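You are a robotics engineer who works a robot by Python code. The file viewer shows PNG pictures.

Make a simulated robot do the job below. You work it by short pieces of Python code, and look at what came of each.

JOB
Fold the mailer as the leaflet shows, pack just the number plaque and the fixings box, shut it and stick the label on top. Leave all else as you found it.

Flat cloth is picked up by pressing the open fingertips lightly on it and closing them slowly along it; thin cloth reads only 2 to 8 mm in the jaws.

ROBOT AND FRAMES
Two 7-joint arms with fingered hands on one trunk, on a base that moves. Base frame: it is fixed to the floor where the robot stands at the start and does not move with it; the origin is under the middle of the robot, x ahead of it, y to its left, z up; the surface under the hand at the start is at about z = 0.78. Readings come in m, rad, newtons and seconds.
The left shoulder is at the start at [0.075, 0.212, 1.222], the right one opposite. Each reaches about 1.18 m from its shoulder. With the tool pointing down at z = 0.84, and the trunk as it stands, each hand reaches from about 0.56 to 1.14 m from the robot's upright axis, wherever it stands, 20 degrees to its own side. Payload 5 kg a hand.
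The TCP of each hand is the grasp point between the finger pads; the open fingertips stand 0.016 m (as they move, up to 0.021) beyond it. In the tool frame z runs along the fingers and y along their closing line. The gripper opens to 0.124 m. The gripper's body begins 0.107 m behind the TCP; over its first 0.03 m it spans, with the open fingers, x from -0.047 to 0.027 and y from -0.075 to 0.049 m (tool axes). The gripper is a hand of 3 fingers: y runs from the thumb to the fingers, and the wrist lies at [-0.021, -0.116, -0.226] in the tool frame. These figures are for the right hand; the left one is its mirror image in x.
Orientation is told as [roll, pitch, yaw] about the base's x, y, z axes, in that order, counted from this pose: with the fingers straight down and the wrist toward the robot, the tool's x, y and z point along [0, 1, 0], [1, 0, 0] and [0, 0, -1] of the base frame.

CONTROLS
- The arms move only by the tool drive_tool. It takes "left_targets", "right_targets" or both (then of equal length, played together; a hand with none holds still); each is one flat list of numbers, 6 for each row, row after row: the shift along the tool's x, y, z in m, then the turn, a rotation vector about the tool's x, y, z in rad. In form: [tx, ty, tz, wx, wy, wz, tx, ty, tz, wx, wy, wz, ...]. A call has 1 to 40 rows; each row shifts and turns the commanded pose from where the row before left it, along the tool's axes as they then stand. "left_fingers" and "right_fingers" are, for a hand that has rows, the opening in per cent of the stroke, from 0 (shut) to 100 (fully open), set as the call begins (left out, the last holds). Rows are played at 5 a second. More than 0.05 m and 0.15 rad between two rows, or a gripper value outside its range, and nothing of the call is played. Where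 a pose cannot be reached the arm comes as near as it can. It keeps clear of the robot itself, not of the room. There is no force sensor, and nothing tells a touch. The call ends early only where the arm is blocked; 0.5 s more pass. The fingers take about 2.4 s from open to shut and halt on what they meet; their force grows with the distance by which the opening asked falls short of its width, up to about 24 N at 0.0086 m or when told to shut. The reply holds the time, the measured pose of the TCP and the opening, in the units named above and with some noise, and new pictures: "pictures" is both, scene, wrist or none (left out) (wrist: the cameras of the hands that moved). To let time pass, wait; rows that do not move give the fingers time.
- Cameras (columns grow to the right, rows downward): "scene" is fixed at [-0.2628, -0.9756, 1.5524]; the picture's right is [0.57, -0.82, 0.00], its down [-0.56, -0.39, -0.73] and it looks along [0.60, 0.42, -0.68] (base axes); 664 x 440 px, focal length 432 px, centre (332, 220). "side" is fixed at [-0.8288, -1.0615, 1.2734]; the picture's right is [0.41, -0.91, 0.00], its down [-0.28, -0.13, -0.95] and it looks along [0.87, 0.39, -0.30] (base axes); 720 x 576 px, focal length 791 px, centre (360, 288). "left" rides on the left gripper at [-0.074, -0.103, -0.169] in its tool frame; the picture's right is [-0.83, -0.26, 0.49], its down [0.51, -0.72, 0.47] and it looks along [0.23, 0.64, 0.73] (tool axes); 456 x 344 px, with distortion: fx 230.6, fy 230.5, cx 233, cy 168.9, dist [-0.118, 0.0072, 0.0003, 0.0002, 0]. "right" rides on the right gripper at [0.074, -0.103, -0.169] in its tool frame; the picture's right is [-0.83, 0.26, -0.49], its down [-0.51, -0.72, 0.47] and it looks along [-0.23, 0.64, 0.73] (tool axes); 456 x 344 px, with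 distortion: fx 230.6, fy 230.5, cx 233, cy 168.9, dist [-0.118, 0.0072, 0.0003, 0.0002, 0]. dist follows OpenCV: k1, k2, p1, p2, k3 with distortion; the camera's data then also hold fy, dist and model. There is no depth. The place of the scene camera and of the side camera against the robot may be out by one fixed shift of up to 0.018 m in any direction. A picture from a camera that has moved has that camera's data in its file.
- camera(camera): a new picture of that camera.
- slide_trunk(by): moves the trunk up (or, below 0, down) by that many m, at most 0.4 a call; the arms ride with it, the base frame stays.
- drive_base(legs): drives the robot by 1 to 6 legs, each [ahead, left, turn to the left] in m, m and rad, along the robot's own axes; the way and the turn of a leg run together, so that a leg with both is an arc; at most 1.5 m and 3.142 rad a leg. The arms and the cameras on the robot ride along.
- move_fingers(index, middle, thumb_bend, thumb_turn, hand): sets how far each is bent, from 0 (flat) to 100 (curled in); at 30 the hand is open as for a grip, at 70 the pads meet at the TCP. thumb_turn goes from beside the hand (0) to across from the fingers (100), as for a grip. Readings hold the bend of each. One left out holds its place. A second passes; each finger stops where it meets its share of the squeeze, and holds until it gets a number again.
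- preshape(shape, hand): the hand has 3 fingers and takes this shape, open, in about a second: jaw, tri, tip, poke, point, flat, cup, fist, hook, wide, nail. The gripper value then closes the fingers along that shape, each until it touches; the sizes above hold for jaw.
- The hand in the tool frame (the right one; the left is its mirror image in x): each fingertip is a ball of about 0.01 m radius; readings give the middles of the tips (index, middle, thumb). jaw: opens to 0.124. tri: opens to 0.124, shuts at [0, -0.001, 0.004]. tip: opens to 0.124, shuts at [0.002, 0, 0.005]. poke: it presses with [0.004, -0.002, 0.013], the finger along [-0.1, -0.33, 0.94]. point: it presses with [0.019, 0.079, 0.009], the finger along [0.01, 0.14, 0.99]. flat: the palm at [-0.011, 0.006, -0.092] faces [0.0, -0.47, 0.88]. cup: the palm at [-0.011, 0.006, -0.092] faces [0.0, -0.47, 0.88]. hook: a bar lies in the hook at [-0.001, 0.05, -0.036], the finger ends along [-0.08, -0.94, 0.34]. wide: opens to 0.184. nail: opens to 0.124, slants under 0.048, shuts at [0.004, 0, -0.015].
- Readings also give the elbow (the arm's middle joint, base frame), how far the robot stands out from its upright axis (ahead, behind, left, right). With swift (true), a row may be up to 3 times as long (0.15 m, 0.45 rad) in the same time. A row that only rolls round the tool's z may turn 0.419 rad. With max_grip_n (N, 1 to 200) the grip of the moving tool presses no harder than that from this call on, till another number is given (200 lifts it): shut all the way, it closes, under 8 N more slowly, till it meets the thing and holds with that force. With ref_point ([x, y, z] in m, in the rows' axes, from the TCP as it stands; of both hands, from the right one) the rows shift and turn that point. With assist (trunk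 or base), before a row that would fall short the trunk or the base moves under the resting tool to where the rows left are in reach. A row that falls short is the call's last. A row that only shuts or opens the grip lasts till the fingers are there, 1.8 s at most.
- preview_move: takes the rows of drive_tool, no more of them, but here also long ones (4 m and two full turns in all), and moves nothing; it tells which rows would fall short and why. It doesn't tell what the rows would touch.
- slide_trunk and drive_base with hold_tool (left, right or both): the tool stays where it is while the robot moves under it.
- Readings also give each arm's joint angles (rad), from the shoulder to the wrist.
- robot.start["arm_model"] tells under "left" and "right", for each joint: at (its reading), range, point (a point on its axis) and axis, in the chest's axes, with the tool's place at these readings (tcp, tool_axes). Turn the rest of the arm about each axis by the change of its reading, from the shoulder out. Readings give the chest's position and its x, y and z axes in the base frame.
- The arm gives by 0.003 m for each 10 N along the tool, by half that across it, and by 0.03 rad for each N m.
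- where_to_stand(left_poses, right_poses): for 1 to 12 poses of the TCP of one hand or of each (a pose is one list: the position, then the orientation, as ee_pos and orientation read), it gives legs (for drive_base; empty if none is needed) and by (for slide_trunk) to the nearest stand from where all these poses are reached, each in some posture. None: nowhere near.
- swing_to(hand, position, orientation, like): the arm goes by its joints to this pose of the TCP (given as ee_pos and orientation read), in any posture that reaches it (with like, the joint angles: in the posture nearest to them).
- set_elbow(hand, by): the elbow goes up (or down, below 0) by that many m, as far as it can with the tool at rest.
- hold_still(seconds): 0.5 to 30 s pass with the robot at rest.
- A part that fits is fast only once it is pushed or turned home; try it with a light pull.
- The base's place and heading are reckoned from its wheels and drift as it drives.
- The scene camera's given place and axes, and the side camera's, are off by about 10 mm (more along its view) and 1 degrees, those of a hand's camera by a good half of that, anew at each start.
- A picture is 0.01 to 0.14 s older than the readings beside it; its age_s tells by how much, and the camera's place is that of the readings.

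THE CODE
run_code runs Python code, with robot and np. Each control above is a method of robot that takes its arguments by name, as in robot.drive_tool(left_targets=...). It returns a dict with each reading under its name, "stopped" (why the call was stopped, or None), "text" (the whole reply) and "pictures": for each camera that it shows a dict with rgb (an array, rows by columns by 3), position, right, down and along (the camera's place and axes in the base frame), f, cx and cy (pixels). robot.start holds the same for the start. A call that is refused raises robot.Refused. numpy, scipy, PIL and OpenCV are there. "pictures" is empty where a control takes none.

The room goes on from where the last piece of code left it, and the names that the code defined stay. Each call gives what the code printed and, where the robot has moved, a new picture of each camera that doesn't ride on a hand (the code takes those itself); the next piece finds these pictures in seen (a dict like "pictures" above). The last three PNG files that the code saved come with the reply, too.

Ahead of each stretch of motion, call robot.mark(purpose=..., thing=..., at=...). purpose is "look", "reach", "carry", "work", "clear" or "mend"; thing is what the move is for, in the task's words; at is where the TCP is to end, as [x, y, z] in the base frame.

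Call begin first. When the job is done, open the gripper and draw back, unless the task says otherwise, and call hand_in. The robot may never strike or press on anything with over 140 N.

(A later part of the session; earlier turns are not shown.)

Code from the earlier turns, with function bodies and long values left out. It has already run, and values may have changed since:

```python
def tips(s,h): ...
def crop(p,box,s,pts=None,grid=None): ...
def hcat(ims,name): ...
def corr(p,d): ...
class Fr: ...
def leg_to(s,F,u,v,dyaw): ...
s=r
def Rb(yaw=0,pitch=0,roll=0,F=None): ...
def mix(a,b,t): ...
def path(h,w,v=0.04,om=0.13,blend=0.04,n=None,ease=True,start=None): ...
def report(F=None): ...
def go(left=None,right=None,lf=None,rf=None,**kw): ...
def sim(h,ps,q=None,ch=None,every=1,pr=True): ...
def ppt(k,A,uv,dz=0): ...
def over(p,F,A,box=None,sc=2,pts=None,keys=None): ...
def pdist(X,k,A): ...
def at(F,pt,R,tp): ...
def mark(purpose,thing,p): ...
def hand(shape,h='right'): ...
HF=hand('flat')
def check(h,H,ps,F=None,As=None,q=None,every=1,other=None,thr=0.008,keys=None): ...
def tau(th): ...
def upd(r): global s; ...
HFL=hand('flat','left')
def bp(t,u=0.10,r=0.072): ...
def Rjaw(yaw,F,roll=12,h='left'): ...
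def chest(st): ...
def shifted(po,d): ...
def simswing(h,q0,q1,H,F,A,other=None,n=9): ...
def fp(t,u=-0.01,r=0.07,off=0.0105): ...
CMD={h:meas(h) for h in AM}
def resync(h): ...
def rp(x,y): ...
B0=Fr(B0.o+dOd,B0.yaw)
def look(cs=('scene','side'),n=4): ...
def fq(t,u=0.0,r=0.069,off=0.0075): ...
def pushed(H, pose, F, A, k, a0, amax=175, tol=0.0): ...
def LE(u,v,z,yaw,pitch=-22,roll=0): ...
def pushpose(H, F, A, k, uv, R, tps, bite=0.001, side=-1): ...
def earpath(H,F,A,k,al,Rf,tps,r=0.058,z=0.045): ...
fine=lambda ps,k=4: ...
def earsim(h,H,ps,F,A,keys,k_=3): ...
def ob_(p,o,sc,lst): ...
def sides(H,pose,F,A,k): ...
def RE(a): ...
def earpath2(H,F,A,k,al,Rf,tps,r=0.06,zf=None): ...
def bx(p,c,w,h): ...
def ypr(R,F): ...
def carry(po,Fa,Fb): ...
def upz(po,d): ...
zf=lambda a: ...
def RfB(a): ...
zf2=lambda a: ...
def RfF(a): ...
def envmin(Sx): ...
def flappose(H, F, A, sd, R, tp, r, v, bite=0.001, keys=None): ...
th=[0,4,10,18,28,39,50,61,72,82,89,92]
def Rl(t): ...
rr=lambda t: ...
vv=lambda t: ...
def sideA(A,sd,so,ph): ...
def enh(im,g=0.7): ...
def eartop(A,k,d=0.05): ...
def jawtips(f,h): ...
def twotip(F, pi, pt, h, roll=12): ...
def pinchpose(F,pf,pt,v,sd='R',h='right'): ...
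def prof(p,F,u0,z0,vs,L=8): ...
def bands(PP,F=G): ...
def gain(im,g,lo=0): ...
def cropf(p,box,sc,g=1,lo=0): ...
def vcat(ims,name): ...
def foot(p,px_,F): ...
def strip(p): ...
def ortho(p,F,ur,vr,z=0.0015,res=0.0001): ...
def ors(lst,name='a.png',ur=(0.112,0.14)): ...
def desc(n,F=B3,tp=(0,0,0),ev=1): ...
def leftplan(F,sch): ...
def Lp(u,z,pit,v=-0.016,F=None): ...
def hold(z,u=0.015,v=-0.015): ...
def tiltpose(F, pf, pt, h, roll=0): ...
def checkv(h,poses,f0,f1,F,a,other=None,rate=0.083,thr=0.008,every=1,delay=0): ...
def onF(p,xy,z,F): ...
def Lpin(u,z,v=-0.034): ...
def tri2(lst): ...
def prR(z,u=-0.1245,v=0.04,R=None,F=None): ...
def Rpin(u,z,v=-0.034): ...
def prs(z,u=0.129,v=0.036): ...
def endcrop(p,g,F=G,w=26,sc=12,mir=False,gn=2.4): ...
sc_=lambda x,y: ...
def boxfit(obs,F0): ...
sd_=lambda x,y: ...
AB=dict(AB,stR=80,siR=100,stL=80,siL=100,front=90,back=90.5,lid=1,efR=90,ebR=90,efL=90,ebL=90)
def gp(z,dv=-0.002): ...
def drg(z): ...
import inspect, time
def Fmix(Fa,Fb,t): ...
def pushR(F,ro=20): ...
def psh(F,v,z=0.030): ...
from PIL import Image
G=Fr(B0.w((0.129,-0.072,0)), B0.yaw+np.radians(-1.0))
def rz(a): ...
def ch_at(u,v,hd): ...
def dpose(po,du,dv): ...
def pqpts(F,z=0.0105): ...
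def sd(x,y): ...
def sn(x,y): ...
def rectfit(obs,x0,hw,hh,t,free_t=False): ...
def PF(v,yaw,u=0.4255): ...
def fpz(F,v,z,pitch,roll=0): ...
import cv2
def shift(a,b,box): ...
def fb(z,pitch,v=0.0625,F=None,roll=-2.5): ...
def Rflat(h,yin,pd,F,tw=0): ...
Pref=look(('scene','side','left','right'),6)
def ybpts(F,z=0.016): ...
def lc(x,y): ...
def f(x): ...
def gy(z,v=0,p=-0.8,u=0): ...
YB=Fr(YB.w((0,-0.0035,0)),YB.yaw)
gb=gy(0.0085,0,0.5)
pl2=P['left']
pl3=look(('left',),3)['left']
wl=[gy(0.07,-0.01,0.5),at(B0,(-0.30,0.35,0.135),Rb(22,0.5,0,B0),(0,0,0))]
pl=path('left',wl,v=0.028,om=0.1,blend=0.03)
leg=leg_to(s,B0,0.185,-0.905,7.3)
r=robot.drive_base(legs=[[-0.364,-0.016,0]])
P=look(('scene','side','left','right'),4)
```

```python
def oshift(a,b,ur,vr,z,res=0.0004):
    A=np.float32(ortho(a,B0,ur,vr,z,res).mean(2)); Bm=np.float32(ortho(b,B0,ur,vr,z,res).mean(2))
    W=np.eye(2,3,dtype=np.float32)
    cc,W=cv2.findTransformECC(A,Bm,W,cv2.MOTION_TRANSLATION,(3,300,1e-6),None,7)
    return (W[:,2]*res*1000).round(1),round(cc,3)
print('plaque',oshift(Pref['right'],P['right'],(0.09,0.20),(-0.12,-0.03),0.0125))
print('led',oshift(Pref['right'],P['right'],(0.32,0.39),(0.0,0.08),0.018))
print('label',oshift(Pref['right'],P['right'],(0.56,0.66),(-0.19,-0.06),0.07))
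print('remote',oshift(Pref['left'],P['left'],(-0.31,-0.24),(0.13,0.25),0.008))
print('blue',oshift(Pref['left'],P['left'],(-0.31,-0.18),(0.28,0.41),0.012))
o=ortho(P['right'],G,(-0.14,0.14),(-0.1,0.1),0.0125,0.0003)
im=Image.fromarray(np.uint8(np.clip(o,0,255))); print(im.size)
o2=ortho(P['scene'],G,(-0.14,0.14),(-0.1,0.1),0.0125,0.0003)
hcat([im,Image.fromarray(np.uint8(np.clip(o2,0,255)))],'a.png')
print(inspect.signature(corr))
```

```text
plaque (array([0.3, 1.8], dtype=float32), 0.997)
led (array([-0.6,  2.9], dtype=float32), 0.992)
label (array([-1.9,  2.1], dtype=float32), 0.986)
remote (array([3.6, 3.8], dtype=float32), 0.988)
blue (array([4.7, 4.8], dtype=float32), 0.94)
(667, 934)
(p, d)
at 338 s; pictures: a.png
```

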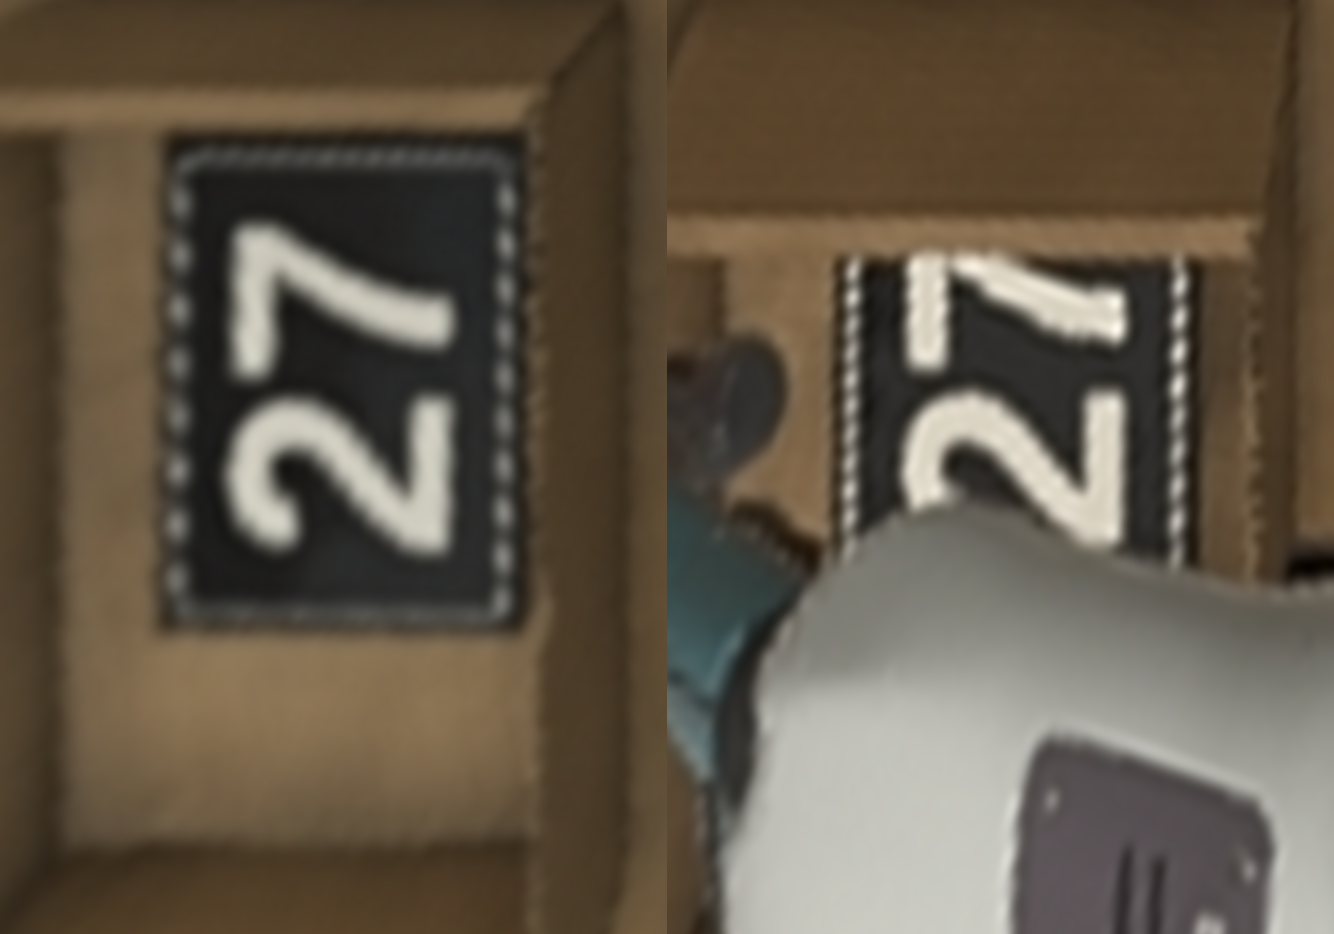

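```python
_c=G.o.copy(); _R=rz(np.radians(0.35)); _t=B0.u*(-0.002)+B0.v*(-0.0005)
def DRp(x): return _R@(np.array(x)-_c)+_c+_t
B0=Fr(DRp(B0.o),B0.yaw+np.radians(0.35)); G=Fr(DRp(G.w((0.001,0.0015,0))),G.yaw+np.radians(0.35))
_look0=look
def look(cs=('scene','side'),n=4):
    P_=_look0(cs,n)
    for k in P_:
        if k in ('scene','side'):
            p=dict(P_[k]); p['position']=DRp(p['position'])
            for a in ('right','down','along'): p[a]=_R@np.array(p[a])
            P_[k]=p
    return P_
print([k for k in P['scene'] if k!='rgb'])
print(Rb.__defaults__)
H70L=hand(0.70,'left'); H78L=hand(0.78,'left')
def fy(z,u=-0.081,v=0.0): return at(G,(u,v,z),Rb(0,0.5,0,G),(0.002,-0.002,0.004))
wl=[at(B0,(-0.17,-0.07,0.138),Rb(14,0.5,0,B0),(0,0,0)),at(B0,(-0.03,-0.082,0.135),Rb(2,0.5,0,B0),(0,0,0)),fy(0.125,-0.083,-0.003),fy(0.085)]
pl=path('left',wl,v=0.03,om=0.1,blend=0.025)
check('left',H70L,pl,G,AB,thr=0.015)
check('left',H78L,[fy(0.06),fy(0.04),fy(0.0135)],G,AB,thr=0.015,q=sim('left',pl,pr=False))
```

```text
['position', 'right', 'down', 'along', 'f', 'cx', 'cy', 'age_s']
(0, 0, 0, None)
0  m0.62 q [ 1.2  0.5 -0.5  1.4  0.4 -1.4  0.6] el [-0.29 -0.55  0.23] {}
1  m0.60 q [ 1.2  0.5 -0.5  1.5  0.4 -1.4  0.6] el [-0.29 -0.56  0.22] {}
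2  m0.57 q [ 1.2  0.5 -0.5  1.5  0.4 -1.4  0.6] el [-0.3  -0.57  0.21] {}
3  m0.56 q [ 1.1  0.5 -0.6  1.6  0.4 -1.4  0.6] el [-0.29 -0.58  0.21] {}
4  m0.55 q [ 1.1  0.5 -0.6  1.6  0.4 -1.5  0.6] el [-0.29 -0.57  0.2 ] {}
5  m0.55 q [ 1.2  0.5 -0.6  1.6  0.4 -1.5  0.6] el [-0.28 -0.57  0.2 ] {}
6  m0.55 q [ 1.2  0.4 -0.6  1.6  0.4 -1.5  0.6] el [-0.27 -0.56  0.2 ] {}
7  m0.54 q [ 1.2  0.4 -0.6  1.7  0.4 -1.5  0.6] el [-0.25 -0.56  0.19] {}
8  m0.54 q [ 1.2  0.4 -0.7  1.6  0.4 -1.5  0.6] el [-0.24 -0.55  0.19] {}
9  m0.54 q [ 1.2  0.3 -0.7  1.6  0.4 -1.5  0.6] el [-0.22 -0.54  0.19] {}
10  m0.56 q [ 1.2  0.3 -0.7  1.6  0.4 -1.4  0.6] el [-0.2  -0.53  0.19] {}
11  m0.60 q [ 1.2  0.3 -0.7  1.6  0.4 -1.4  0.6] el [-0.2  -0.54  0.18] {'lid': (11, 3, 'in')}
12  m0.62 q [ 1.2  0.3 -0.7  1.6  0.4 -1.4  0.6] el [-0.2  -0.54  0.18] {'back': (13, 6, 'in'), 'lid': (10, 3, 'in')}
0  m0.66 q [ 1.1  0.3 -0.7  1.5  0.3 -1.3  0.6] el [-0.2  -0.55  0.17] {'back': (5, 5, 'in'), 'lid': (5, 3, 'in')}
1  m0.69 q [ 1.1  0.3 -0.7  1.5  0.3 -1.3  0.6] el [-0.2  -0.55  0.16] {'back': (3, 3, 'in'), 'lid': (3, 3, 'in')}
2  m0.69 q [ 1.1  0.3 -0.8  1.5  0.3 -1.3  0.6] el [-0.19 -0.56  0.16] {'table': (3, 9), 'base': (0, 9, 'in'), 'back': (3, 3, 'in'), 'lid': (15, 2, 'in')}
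at 338 s; pictures: none, as the robot has not moved
```

```python
wl=[at(B0,(-0.17,-0.07,0.138),Rb(14,0.5,0,B0),(0,0,0)),at(B0,(-0.03,-0.085,0.135),Rb(2,0.5,0,B0),(0,0,0)),fy(0.125,-0.083,-0.008),fy(0.06,v=-0.008),fy(0.03,v=-0.008)]
pl=path('left',wl,v=0.03,om=0.1,blend=0.025)
mark('carry','fixings box',fy(0.0135,v=-0.008)[0])
r=go(left=pl)
report(G)
P=look(('scene','left','right'),2)
hcat([crop(P['left'],(0,0,456,344),2),crop(P['right'],(0,130,220,320),3.6)],'c.png')
```

```text
left tcp [-0.0788 -0.004   0.0323] err [ 0.2  2.  -1.7] rot [0.    0.004 0.001] w 0.0803 elbow [-0.2  -0.56  0.16] q [1.103, 0.295, -0.747, 1.527, 0.316, -1.307, 0.579]
   tips [[-0.0711, 0.0442, 0.0275], [-0.0944, 0.0444, 0.0279], [-0.0789, -0.0555, 0.0277]] [45.0, 45.0, 43.0, 99.0]
right tcp [ 0.2753 -0.083   0.3119] err [-1.8  1.4  0.6] rot [0. 0. 0.] w 0.1153 elbow [ 0.82 -0.62  0.49] q [1.871, 1.361, -1.459, 2.1, 1.084, -0.866, 1.255]
   tips [[0.2704, -0.0203, 0.3145], [0.2921, -0.0164, 0.3066], [0.2691, -0.1498, 0.3032]] [34.0, 33.0, 34.0, 98.0]
at 341 s; pictures: scene, side, c.png
```

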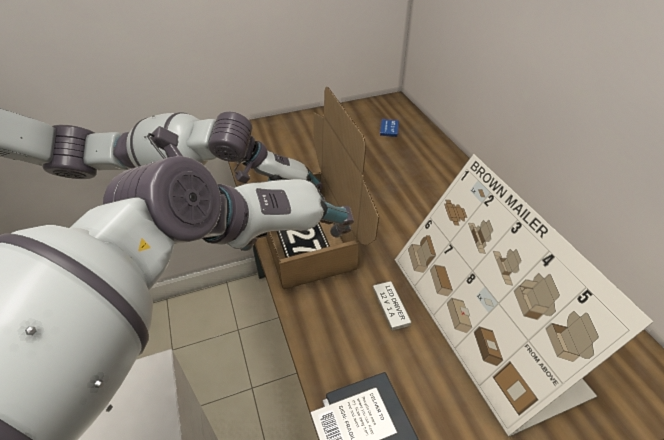

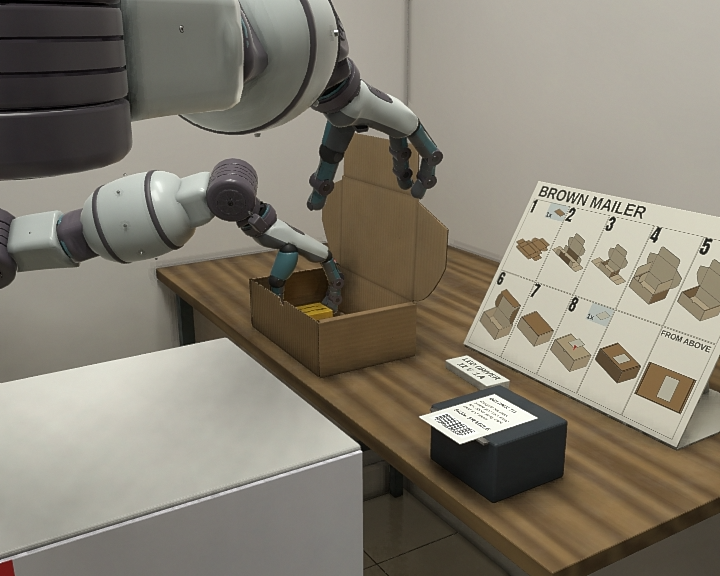

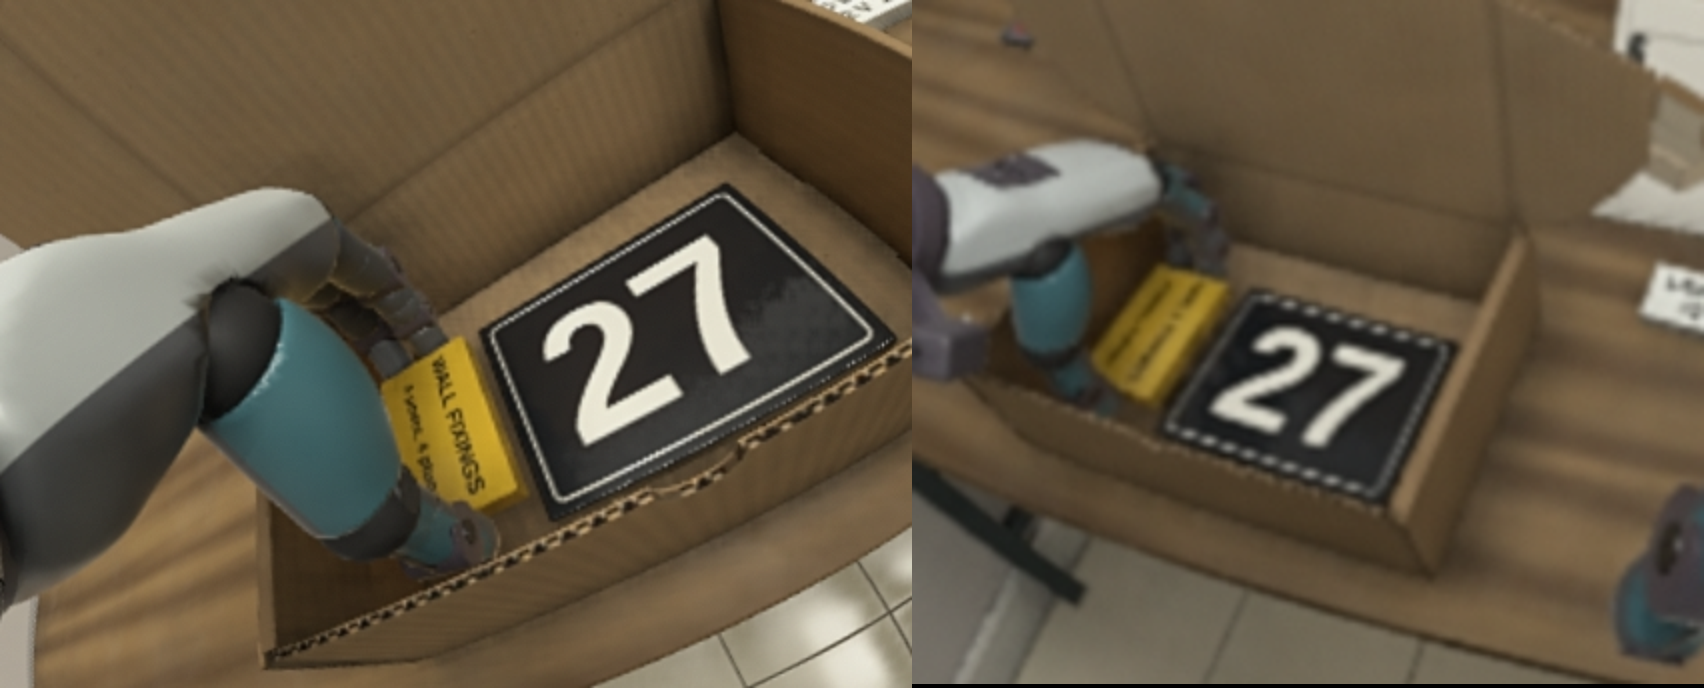

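```python
e_=fy(0.0138,u=-0.0805,v=-0.009)
mark('carry','fixings box',e_[0])
r=go(left=[mix(CMD['left'],e_,t) for t in (0.45,0.8,1.0)])
report(G)
mark('clear','fixings box',upz(e_,0.001)[0])
r=go(left=[e_,upz(e_,0.001)],lf=78,max_grip_n=200)
report(G)
P=look(('scene','left','right'),2)
hcat([crop(P['left'],(0,0,456,344),2),crop(P['right'],(0,130,220,320),3.6)],'c.png')
```

```text
left tcp [-0.0785 -0.0055  0.0183] err [-0.   1.5  0.5] rot [-0.002  0.004  0.001] w 0.0802 elbow [-0.19 -0.56  0.15] q [1.089, 0.293, -0.749, 1.511, 0.307, -1.286, 0.579]
   tips [[-0.0708, 0.0427, 0.0134], [-0.0941, 0.0429, 0.0138], [-0.079, -0.0582, 0.0141]] [45.0, 45.0, 43.0, 99.0]
right tcp [ 0.2755 -0.0834  0.3118] err [-1.6  0.9  0.5] rot [0. 0. 0.] w 0.1153 elbow [ 0.82 -0.62  0.49] q [1.871, 1.361, -1.459, 2.098, 1.084, -0.866, 1.255]
   tips [[0.2706, -0.0208, 0.3144], [0.2923, -0.0169, 0.3065], [0.2693, -0.1503, 0.3031]] [34.0, 33.0, 34.0, 98.0]
left tcp [-0.0768 -0.0049  0.0187] err [ 1.7  2.1 -0.1] rot [-0.002  0.003  0.001] w 0.0923 elbow [-0.19 -0.56  0.15] q [1.091, 0.291, -0.75, 1.51, 0.307, -1.288, 0.578]
   tips [[-0.069, 0.047, 0.0131], [-0.0914, 0.0491, 0.0138], [-0.0763, -0.0571, 0.0145]] [42.0, 42.0, 40.0, 99.0]
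right tcp [ 0.2758 -0.0834  0.3108] err [-1.3  0.9 -0.5] rot [0. 0. 0.] w 0.1153 elbow [ 0.82 -0.62  0.49] q [1.871, 1.361, -1.459, 2.098, 1.084, -0.866, 1.255]
   tips [[0.271, -0.0208, 0.3134], [0.2926, -0.0169, 0.3055], [0.2696, -0.1503, 0.3021]] [34.0, 33.0, 34.0, 98.0]
at 344 s; pictures: scene, side, c.png
```

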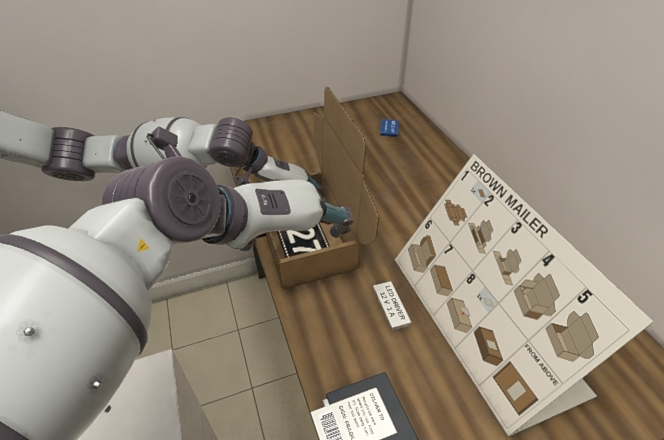

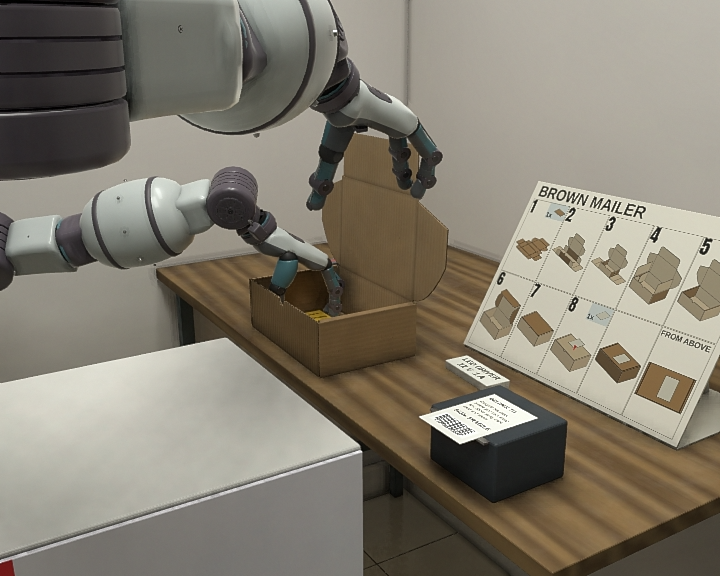

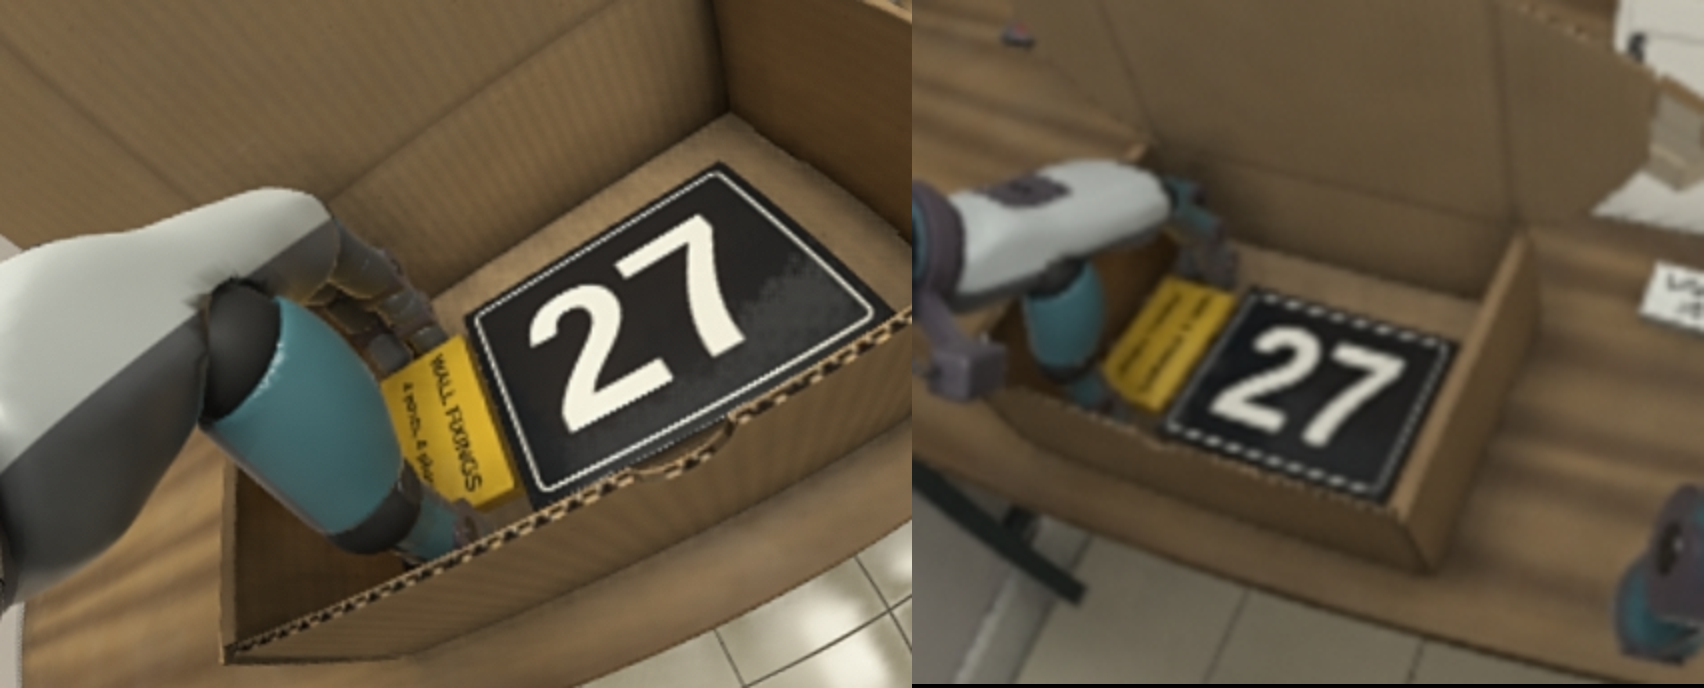

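```python
import copy
def lidpt(lam,l,d=0):
    # (v,z) of a point l along the lid, d toward its inner side
    a=np.radians(lam); return np.array([0.0875-l*np.sin(a)-d*np.cos(a),0.0885+l*np.cos(a)-d*np.sin(a)])
def tuckpt(lam,th,r,d=0):
    a=np.radians(lam+th); return lidpt(lam,0.168)+np.array([-r*np.sin(a)-d*np.cos(a),r*np.cos(a)-d*np.sin(a)])
A_=dict(AB); A_['tuck']=100
print(G.l(G.w(ppt('tuck',A_,(0,0.424)))), tuckpt(-5,100,0.081), ppt('lid',AB,(0,0.343)), lidpt(-5,0.168))
LAM=-5.0; UT=0.045
def tk(th,pitch,r=0.06,back=0,lam=None):
    v,z=tuckpt(LAM if lam is None else lam,th,r)
    return at(G,(UT,v,z),Rb(0,pitch,0,G),(-0.002,0,0.004+back))
wr=[at(G,(0.20,-0.04,0.375),Rb(-4,8,15,G),(0,0,0)),tk(0,8,back=0.065),tk(0,5)]
wr[1]=at(G,(UT+0.02,0.095,0.385),Rb(0,8,2,G),(0,0,0))
pr_=path('right',wr,v=0.035,om=0.12,blend=0.03)
print(len(pr_)); checkv('right',pr_,0.92,0.35,G,AB,thr=0.015)
qe=sim('right',pr_,pr=False)
H10=hand(0.05,'right')
ths=np.linspace(0,100,11); pf=[tk(t,5+0.75*t) for t in ths]
check('right',H10,pf,G,[dict(AB,tuck=t) for t in ths],q=qe,thr=0.03,keys=['front','siR','siL','lid'])
```

```text
[-1.00081753e-17  2.11911856e-02  2.50297781e-01] [0.02145039 0.24880109] [0.         0.10188296 0.2573574 ] [0.10214216 0.25586071]
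12
0 f0.84 0  m0.42 q [ 1.9  1.3 -1.5  2.1  1.1 -0.9  1.3] el [ 0.81 -0.6   0.49] {}
1 f0.75 0  m0.44 q [ 1.9  1.2 -1.4  2.1  1.  -1.   1.3] el [ 0.79 -0.57  0.5 ] {}
2 f0.67 0  m0.46 q [ 2.   1.2 -1.4  2.1  1.  -1.1  1.3] el [ 0.77 -0.53  0.5 ] {}
3 f0.59 0  m0.51 q [ 2.   1.1 -1.4  2.   1.  -1.2  1.3] el [ 0.75 -0.5   0.51] {}
4 f0.51 0  m0.58 q [ 2.   1.  -1.4  1.9  1.  -1.2  1.3] el [ 0.72 -0.47  0.51] {}
5 f0.42 0  m0.66 q [ 2.   0.9 -1.5  1.9  1.  -1.2  1.2] el [ 0.69 -0.44  0.52] {}
6 f0.35 0  m0.74 q [ 2.   0.8 -1.5  1.8  1.  -1.3  1.2] el [ 0.66 -0.42  0.52] {}
7 f0.35 0  m0.73 q [ 2.   0.7 -1.5  1.7  1.  -1.3  1.2] el [ 0.63 -0.4   0.53] {}
8 f0.35 0  m0.73 q [ 2.1  0.7 -1.5  1.6  1.  -1.3  1.1] el [ 0.6  -0.38  0.53] {}
9 f0.35 0  m0.73 q [ 2.   0.6 -1.5  1.5  0.9 -1.3  1.1] el [ 0.57 -0.37  0.53] {}
10 f0.35 0  m0.74 q [ 2.   0.6 -1.5  1.5  0.9 -1.3  1.1] el [ 0.56 -0.36  0.52] {}
11 f0.35 0  m0.75 q [ 2.   0.6 -1.5  1.5  0.9 -1.3  1.1] el [ 0.55 -0.36  0.51] {}
0  m0.75 q [ 2.   0.6 -1.5  1.5  0.9 -1.3  1.1] el [ 0.55 -0.36  0.51] {}
1  m0.76 q [ 2.   0.6 -1.6  1.6  0.8 -1.2  1.3] el [ 0.57 -0.37  0.51] {}
2  m0.76 q [ 2.   0.6 -1.6  1.7  0.6 -1.2  1.4] el [ 0.59 -0.38  0.5 ] {}
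3  m0.73 q [ 2.   0.7 -1.6  1.8  0.4 -1.3  1.5] el [ 0.6  -0.38  0.49] {}
4  m0.66 q [ 1.9  0.7 -1.7  1.9  0.2 -1.3  1.6] el [ 0.6  -0.39  0.47] {}
5  m0.62 q [ 1.9  0.7 -1.7  1.9  0.  -1.3  1.7] el [ 0.61 -0.39  0.46] {}
6  m0.60 q [ 1.8  0.7 -1.7  1.9 -0.2 -1.4  1.8] el [ 0.61 -0.39  0.44] {}
7  m0.58 q [ 1.8  0.7 -1.8  1.9 -0.4 -1.4  1.8] el [ 0.6  -0.39  0.42] {}
8  m0.53 q [ 1.7  0.7 -1.8  1.9 -0.5 -1.5  1.9] el [ 0.6  -0.39  0.4 ] {}
9  m0.47 q [ 1.7  0.6 -1.8  1.8 -0.7 -1.5  2. ] el [ 0.59 -0.39  0.38] {}
10  m0.41 q [ 1.7  0.6 -1.9  1.7 -0.9 -1.6  2. ] el [ 0.57 -0.39  0.36] {}
at 344 s; pictures: none, as the robot has not moved
```

```python
HFs={'right':HF,'left':HFL}
tipT={'right':np.array([0.0005,0.125,-0.0275]),'left':np.array([-0.0005,0.125,-0.0275])}
YIN,PD=25,35; UH=0.1225
def flaptip(th,r=0.062,yin=YIN):
    # (u from hinge, d toward the lid's inner side) of the fingertip centre
    t=np.radians(th); y=np.radians(yin)
    if th<=90-yin:
        E=0.08*np.array([np.cos(t),np.sin(t)])
        return E+0.0125*np.array([np.cos(y),-np.sin(y)])+(0.08-r)*np.array([-np.sin(y),-np.cos(y)])
    return r*np.array([np.cos(t),np.sin(t)])+0.0118*np.array([np.sin(t),-np.cos(t)])
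def fl(h,th,lam=None,l=0.098,r=0.062,out=0,pd=PD,yin=YIN,F=None,dv=0):
    F=F or G; lam=LAM if lam is None else lam
    sg=1 if h=='right' else -1
    du,d=flaptip(th,r,yin); v,z=lidpt(lam,l,d)
    return at(F,(sg*(UH+du+out),v+dv,z),Rflat(h,yin,pd,F),tipT[h])
def flapang(h,po,A,th0=-10,H=None):
    k='lfR' if h=='right' else 'lfL'; H=HFs[h] if H is None else H
    X=np.array([G.l(po[0]+po[1]@x[:3]) for x in H]); 
    best=None
    for t in np.arange(th0,150,1.0):
        A_=dict(A); A_[k]=t
        d=np.array([pdist(x,k,A_)[0] if isinstance(pdist(x,k,A_),tuple) else pdist(x,k,A_) for x in X[:30]])
        d=np.abs(d)-H[:30,3]-0.0015
        if d.min()>=0: return t,int(d.argmin())
print(pdist(np.array([0.2,0.12,0.19]),'lfR',AB))
t0=time.time(); th=-3
for T in (0,10,20,35,50,65,80,90,100):
    res=flapang('right',fl('right',T),AB,th); th=res[0]-1; print(T,res, round(time.time()-t0,1))
```

```text
Traceback (most recent call last):
  File "code246", line 25, in <module>
    print(pdist(np.array([0.2,0.12,0.19]),'lfR',AB))
          ~~~~~^^^^^^^^^^^^^^^^^^^^^^^^^^^^^^^^^^^^
  File "code16", line 51, in pdist
    d2=np.array([max(0,-cv2.pointPolygonTest(poly*1000,(float(x*1000),float(y*1000)),True))/1000 for x,y in L[:,:2]])
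                                                                                                            ~^^^^^^
IndexError: too many indices for array: array is 1-dimensional, but 2 were indexed
at 344 s; pictures: none, as the robot has not moved
```

```python
o_=pdist(np.array([[0.2,0.12,0.19],[0.15,0.05,0.19]]),'lfR',AB); print(o_)
def pd_(X,k,A):
    o=pdist(X,k,A); return np.abs(o[0] if isinstance(o,tuple) else o)
def flapang(h,po,A,th0=-10,H=None):
    k='lfR' if h=='right' else 'lfL'; H=HFs[h] if H is None else H
    X=np.array([G.l(po[0]+po[1]@x[:3]) for x in H]); 
    for t in np.arange(th0,150,1.0):
        A_=dict(A); A_[k]=t
        d=pd_(X,k,A_)-H[:,3]-0.0015
        if d.min()>=0: return t,int(d.argmin())
AB['lid']=-5.5
th=0
for T in range(0,105,5):
    res=flapang('right',fl('right',T),AB,th); th=res[0]; print(T,res,end='; ')
```

```text
(array([0.02141869, 0.04581494]), array([-0.02266869,  0.04706494]))
0 (np.float64(9.0), 15); 5 (np.float64(14.0), 15); 10 (np.float64(18.0), 15); 15 (np.float64(22.0), 15); 20 (np.float64(27.0), 15); 25 (np.float64(31.0), 15); 30 (np.float64(36.0), 15); 35 (np.float64(40.0), 15); 40 (np.float64(45.0), 15); 45 (np.float64(50.0), 15); 50 (np.float64(54.0), 15); 55 (np.float64(59.0), 16); 60 (np.float64(65.0), 16); 65 (np.float64(70.0), 16); 70 (np.float64(75.0), 19); 75 (np.float64(80.0), 19); 80 (np.float64(85.0), 19); 85 (np.float64(90.0), 19); 90 (np.float64(95.0), 19); 95 (np.float64(100.0), 19); 100 (np.float64(105.0), 19);
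at 344 s; pictures: none, as the robot has not moved
```

```python
f_t=np.array([0,0.79,0.61]); f_t/=np.linalg.norm(f_t); n_t=np.array([0,-f_t[2],f_t[1]])
th=0
for T in range(0,105,10):
    res=flapang('right',fl('right',T),AB,th); th=res[0]; print(T,res[0],res[1],end='; ')
print()
def pre(h): return fl(h,0,out=0.04,dv=-0.045)
c0=CMD['left']
Rp=pre('left')[1]
wl=[upz(c0,0.03),at(G,(-0.08,-0.012,0.125),Rb(0,0,-2,G),(0,0,0)),
    (G.w((-0.14,-0.04,0.19)),mix(c0,pre('left'),0.45)[1]),pre('left')]
pl=path('left',wl,v=0.03,om=0.12,blend=0.02)
print(len(pl),G.l(pre('left')[0])); check('left',H78L,pl,G,AB,thr=0.012)
qL=sim('left',pl,pr=False)
seq=[(0,LAM),(20,LAM),(45,LAM),(70,LAM),(95,LAM),(95,10),(95,25),(95,35),(95,45)]
As=[dict(AB,lid=l-0.5,tuck=72,lfL=t+3,lfR=t+3) for t,l in seq]
kk=['front','soL','stL','soR','stR','tuck','lid']
check('left',HFL,[pre('left')]+[fl('left',t,l) for t,l in seq],G,[As[0]]+As,q=qL,thr=0.02,keys=kk)
qR=sim('right',pr_+pf,pr=False)
wr2=[tk(100,80,back=0.06),(G.w((0.14,-0.035,0.27)),mix(tk(100,80),pre('right'),0.5)[1]),pre('right')]
p2_=path('right',wr2,v=0.035,om=0.13,blend=0.03,start=pf[-1]); print(len(p2_))
check('right',hand(0.4,'right'),p2_,G,As[0],q=qR,thr=0.02,every=2)
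qR=sim('right',p2_,q=qR,pr=False)
check('right',HF,[pre('right')]+[fl('right',t,l) for t,l in seq],G,[As[0]]+As,q=qR,thr=0.02,keys=kk)
```

```text
0 5.0 15; 10 14.0 15; 20 23.0 16; 30 33.0 16; 40 43.0 16; 50 53.0 16; 60 63.0 16; 70 74.0 19; 80 85.0 19; 90 95.0 19; 100 105.0 19; 
16 [-0.18581111 -0.03016401  0.23094379]
0  m0.69 q [ 1.1  0.3 -0.7  1.5  0.3 -1.3  0.6] el [-0.2  -0.56  0.16] {'front': (12, 29, 'in'), 'back': (12, 3, 'in')}
1  m0.65 q [ 1.1  0.3 -0.7  1.6  0.3 -1.4  0.6] el [-0.2  -0.55  0.17] {'front': (11, 29, 'in')}
2  m0.60 q [ 1.1  0.3 -0.7  1.6  0.4 -1.4  0.6] el [-0.2  -0.55  0.17] {'front': (9, 29, 'in')}
3  m0.56 q [ 1.2  0.3 -0.7  1.6  0.4 -1.5  0.6] el [-0.21 -0.54  0.18] {}
4  m0.54 q [ 1.1  0.3 -0.6  1.7  0.5 -1.5  0.6] el [-0.22 -0.55  0.18] {}
5  m0.53 q [ 1.1  0.3 -0.5  1.7  0.5 -1.5  0.7] el [-0.22 -0.56  0.17] {}
6  m0.52 q [ 1.1  0.3 -0.5  1.7  0.6 -1.5  0.7] el [-0.23 -0.57  0.17] {}
7  m0.51 q [ 1.1  0.4 -0.4  1.7  0.7 -1.5  0.7] el [-0.23 -0.57  0.16] {}
8  m0.51 q [ 1.1  0.3 -0.3  1.7  0.7 -1.5  0.8] el [-0.23 -0.58  0.16] {}
9  m0.51 q [ 1.   0.3 -0.3  1.7  0.8 -1.5  0.8] el [-0.23 -0.59  0.15] {}
10  m0.52 q [ 1.   0.3 -0.2  1.7  0.8 -1.5  0.9] el [-0.22 -0.59  0.15] {}
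11  m0.53 q [ 1.   0.3 -0.2  1.7  0.9 -1.5  0.9] el [-0.22 -0.6   0.14] {}
12  m0.54 q [ 1.   0.3 -0.1  1.7  0.9 -1.5  1. ] el [-0.21 -0.6   0.14] {}
13  m0.55 q [ 1.   0.3 -0.1  1.7  0.9 -1.5  1. ] el [-0.21 -0.61  0.13] {}
14  m0.56 q [ 1.   0.3 -0.   1.6  1.  -1.4  1.1] el [-0.2  -0.61  0.12] {}
15  m0.56 q [ 0.9  0.3 -0.   1.6  1.  -1.4  1.1] el [-0.2  -0.61  0.12] {}
0  m0.56 q [ 0.9  0.3 -0.   1.6  1.  -1.4  1.1] el [-0.2  -0.61  0.12] {}
1  m0.60 q [ 1.   0.2 -0.1  1.5  0.9 -1.4  1.1] el [-0.17 -0.58  0.14] {}
2  m0.59 q [ 1.   0.2 -0.1  1.6  0.9 -1.4  1.1] el [-0.17 -0.59  0.12] {}
3  m0.57 q [ 0.9  0.2 -0.1  1.7  0.9 -1.4  1.2] el [-0.17 -0.61  0.11] {}
4  m0.56 q [ 0.9  0.2 -0.1  1.8  0.9 -1.4  1.2] el [-0.16 -0.63  0.1 ] {}
5  m0.56 q [ 0.9  0.2 -0.1  1.8  0.8 -1.4  1.2] el [-0.14 -0.63  0.09] {}
6  m0.57 q [ 0.8  0.2 -0.1  1.9  0.8 -1.4  1.2] el [-0.15 -0.66  0.08] {'tuck': (8, 29, 'in')}
7  m0.58 q [ 0.7  0.2 -0.1  1.9  0.8 -1.4  1.2] el [-0.15 -0.68  0.07] {'tuck': (2, 28, 'in')}
8  m0.57 q [ 0.7  0.2 -0.1  1.9  0.8 -1.4  1.2] el [-0.14 -0.7   0.06] {'soL': (14, 9, 'in'), 'stL': (11, 9, 'out'), 'tuck': (2, 29, 'in')}
9  m0.58 q [ 0.7  0.2 -0.1  1.9  0.8 -1.4  1.2] el [-0.14 -0.72  0.05] {'soL': (-4, 9, 'in'), 'stL': (-8, 9, 'out'), 'tuck': (2, 28, 'in'), 'lid': (17, 29, 'in')}
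18
0  m0.38 q [ 1.7  0.6 -1.9  1.8 -0.9 -1.6  2. ] el [ 0.58 -0.39  0.36] {'tuck': (-10, 9, 'in')}
2  m0.38 q [ 1.7  0.7 -1.8  2.  -0.8 -1.6  2. ] el [ 0.62 -0.41  0.37] {}
4  m0.44 q [ 1.7  0.8 -1.7  2.1 -0.6 -1.5  2.2] el [ 0.66 -0.44  0.38] {}
6  m0.38 q [ 1.7  0.9 -1.7  2.1 -0.4 -1.4  2.3] el [ 0.7  -0.47  0.4 ] {}
8  m0.35 q [ 1.7  1.  -1.6  2.2 -0.2 -1.2  2.4] el [ 0.73 -0.5   0.42] {}
10  m0.37 q [ 1.7  1.1 -1.6  2.1  0.  -1.   2.4] el [ 0.76 -0.52  0.43] {}
12  m0.42 q [ 1.7  1.2 -1.6  2.1  0.3 -0.8  2.5] el [ 0.77 -0.54  0.44] {}
14  m0.50 q [ 1.8  1.2 -1.6  2.   0.6 -0.5  2.4] el [ 0.78 -0.55  0.45] {}
16  m0.60 q [ 1.9  1.2 -1.7  1.9  1.  -0.4  2.2] el [ 0.78 -0.55  0.47] {}
17  m0.62 q [ 1.9  1.2 -1.8  1.9  1.2 -0.3  2. ] el [ 0.78 -0.55  0.47] {}
0  m0.62 q [ 1.9  1.2 -1.8  1.9  1.2 -0.3  2. ] el [ 0.78 -0.55  0.47] {}
1  m0.73 q [ 1.9  1.1 -1.8  1.8  1.2 -0.3  2.1] el [ 0.75 -0.51  0.47] {}
2  m0.65 q [ 1.9  1.1 -1.7  1.9  1.1 -0.4  2.2] el [ 0.76 -0.52  0.46] {}
3  m0.56 q [ 1.8  1.1 -1.7  1.9  0.9 -0.4  2.3] el [ 0.76 -0.53  0.46] {}
4  m0.51 q [ 1.8  1.1 -1.6  2.   0.8 -0.5  2.4] el [ 0.76 -0.52  0.45] {}
5  m0.48 q [ 1.7  1.1 -1.6  2.   0.7 -0.5  2.5] el [ 0.75 -0.51  0.44] {}
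6  m0.42 q [ 1.7  1.1 -1.6  2.1  0.6 -0.5  2.6] el [ 0.75 -0.52  0.43] {'tuck': (8, 29, 'in')}
7  m0.36 q [ 1.6  1.1 -1.6  2.1  0.5 -0.5  2.6] el [ 0.76 -0.53  0.41] {'tuck': (2, 28, 'in')}
8  m0.33 q [ 1.6  1.1 -1.6  2.1  0.5 -0.5  2.7] el [ 0.76 -0.53  0.4 ] {'soR': (14, 9, 'in'), 'stR': (11, 9, 'out'), 'tuck': (2, 29, 'in')}
9  m0.30 q [ 1.5  1.1 -1.6  2.1  0.4 -0.5  2.7] el [ 0.76 -0.53  0.39] {'soR': (-4, 9, 'in'), 'stR': (-8, 9, 'out'), 'tuck': (2, 28, 'in'), 'lid': (17, 29, 'in')}
at 344 s; pictures: none, as the robot has not moved
```

```python
wl[0]=upz(c0,0.025)
pl=path('left',wl,v=0.03,om=0.12,blend=0.015)
pr_=path('right',wr,n=len(pl),blend=0.03)
print(len(pl),len(pr_), np.round([(G.l(p[0])[2]) for p in pl[:4]],3))
mark('reach','tuck flap of the mailer',wr[-1][0])
r=go(left=pl,right=pr_,rf=35)
report(G)
P=look(('scene','side','left','right'),3)
hcat([over(P['left'],G,AB,sc=2),over(P['right'],G,AB,sc=2,keys=['tuck','lid'])],'c.png')
hcat([over(P['scene'],G,AB,box=(220,40,420,300),sc=3.5,keys=['soL','soR','front','lid','tuck']),over(P['side'],G,AB,box=(230,90,470,390),sc=3,keys=['soL','soR','front','lid','tuck'])],'b.png')
```

```text
16 16 [0.036 0.065 0.094 0.123]
left tcp [-0.1856 -0.0289  0.2289] err [ 0.2  1.3 -2. ] rot [-0.001  0.002  0.001] w 0.0942 elbow [-0.19 -0.61  0.12] q [0.951, 0.257, -0.007, 1.644, 0.97, -1.449, 1.07]
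   tips [[-0.1948, 0.0249, 0.2071], [-0.2016, 0.0124, 0.1893], [-0.166, -0.0782, 0.2552]] [39.0, 39.0, 40.0, 99.0]
right tcp [0.0423 0.1077 0.3189] err [-0.7  0.7 -0.7] rot [ 0.002 -0.002  0.   ] w 0.043 elbow [ 0.55 -0.36  0.51] q [2.011, 0.569, -1.541, 1.47, 0.937, -1.264, 1.129]
   tips [[0.0329, 0.1399, 0.3156], [0.0588, 0.139, 0.3169], [0.0422, 0.0757, 0.3119]] [56.0, 56.0, 56.0, 100.0]
at 348 s; pictures: scene, side, c.png, b.png
```

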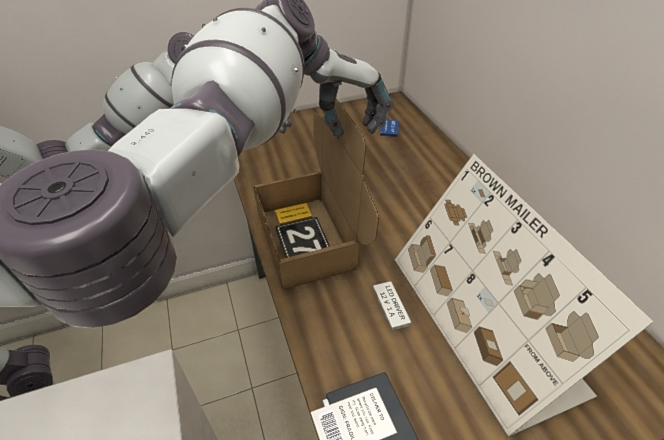

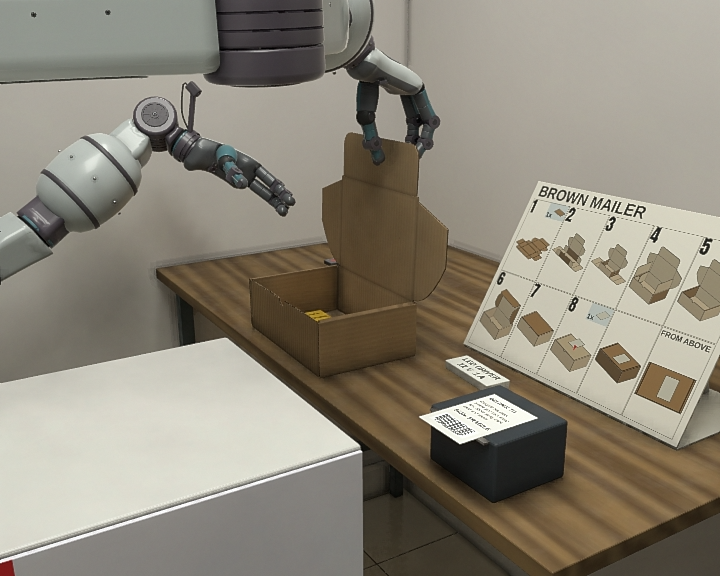

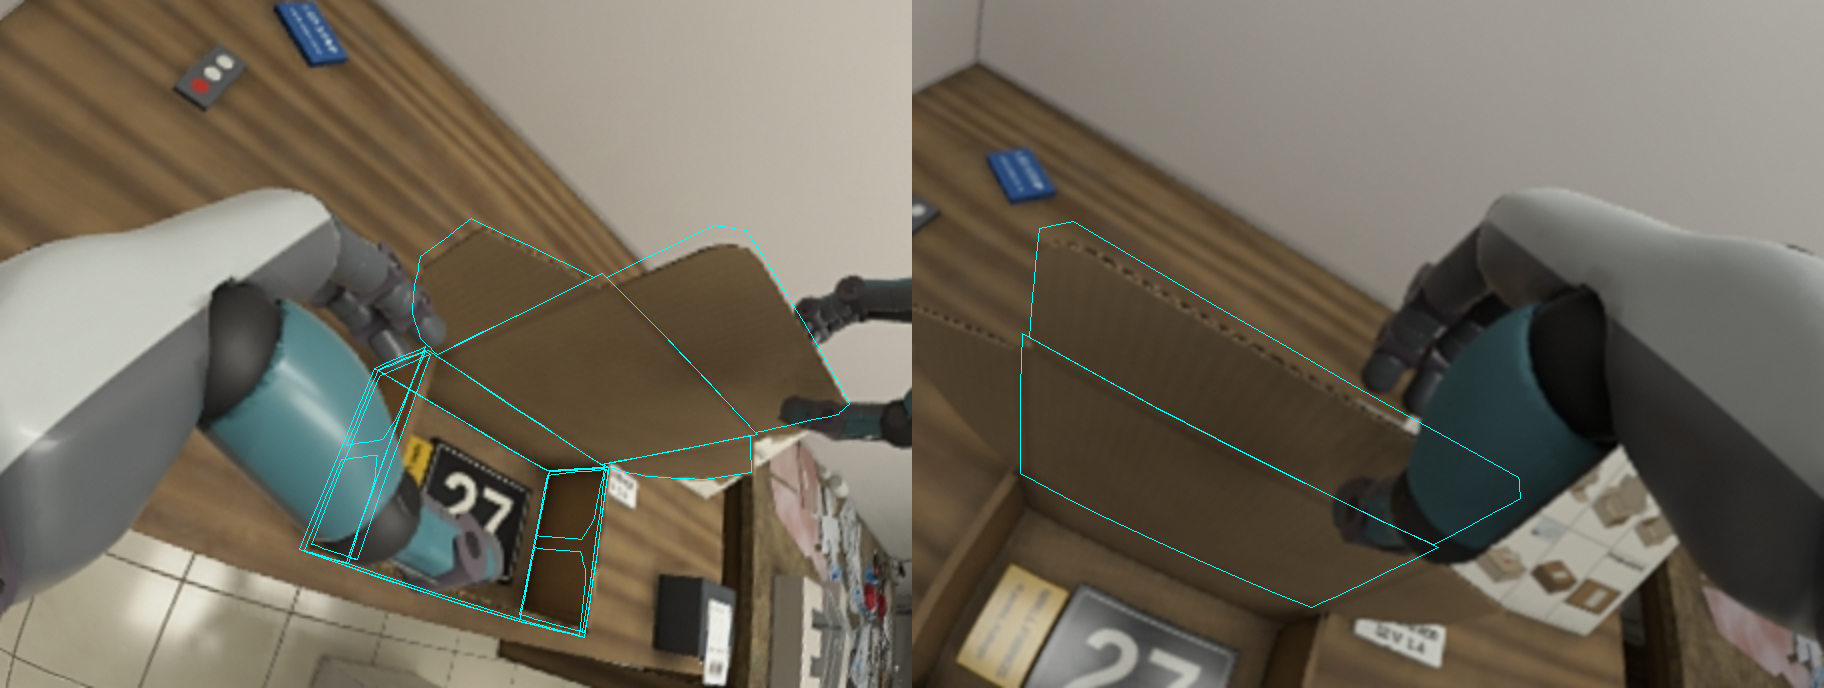

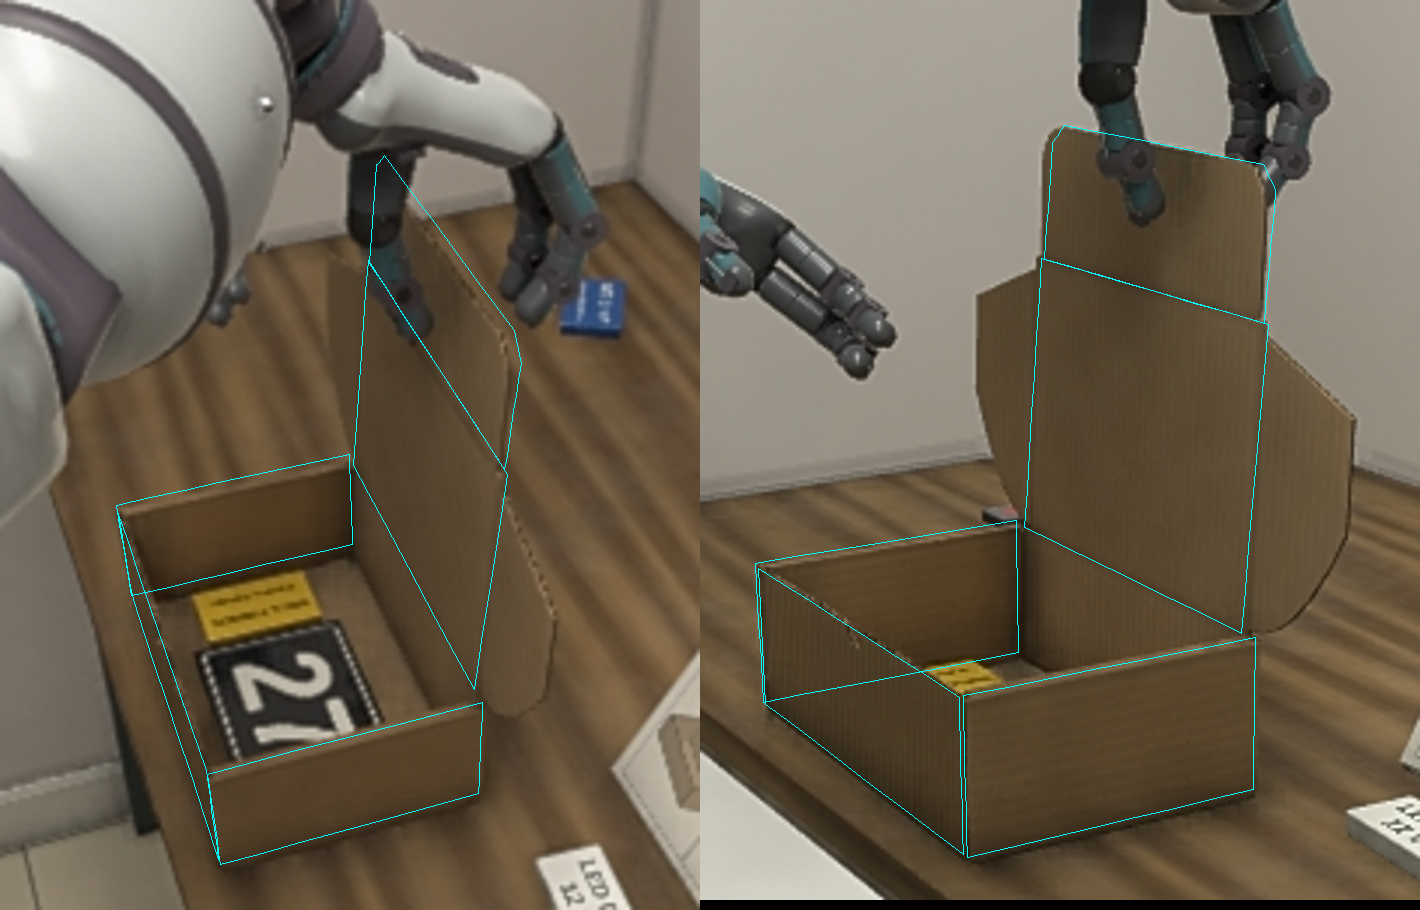

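```python
LAM=-4.3
g=tk(0,6)
mark('reach','tuck flap of the mailer',g[0])
r=go(right=[mix(CMD['right'],g,0.5),g,g,g,g],rf=0,max_grip_n=12)
report(G)
P=look(('scene','side','left'),2)
AB['lid']=LAM-0.5
hcat([over(P['left'],G,AB,box=(180,80,456,300),sc=3.5,keys=['lid','tuck']),over(P['side'],G,AB,box=(300,90,470,320),sc=3.5,keys=['lid','tuck'])],'b.png')
```

```text
left tcp [-0.1855 -0.029   0.2286] err [ 0.4  1.2 -2.3] rot [-0.003  0.001  0.001] w 0.0942 elbow [-0.19 -0.61  0.12] q [0.951, 0.258, -0.009, 1.644, 0.969, -1.449, 1.068]
   tips [[-0.1946, 0.0247, 0.2067], [-0.2014, 0.0122, 0.1889], [-0.1658, -0.0782, 0.255]] [39.0, 39.0, 40.0, 99.0]
right tcp [0.0435 0.1043 0.3202] err [0.5 0.1 0.4] rot [-0.003 -0.005 -0.   ] w 0.0057 elbow [ 0.55 -0.36  0.51] q [2.011, 0.576, -1.543, 1.489, 0.92, -1.267, 1.143]
   tips [[0.0348, 0.1169, 0.3168], [0.0597, 0.1168, 0.3168], [0.0423, 0.0899, 0.3141]] [68.0, 68.0, 68.0, 100.0]
at 349 s; pictures: scene, side, b.png
```

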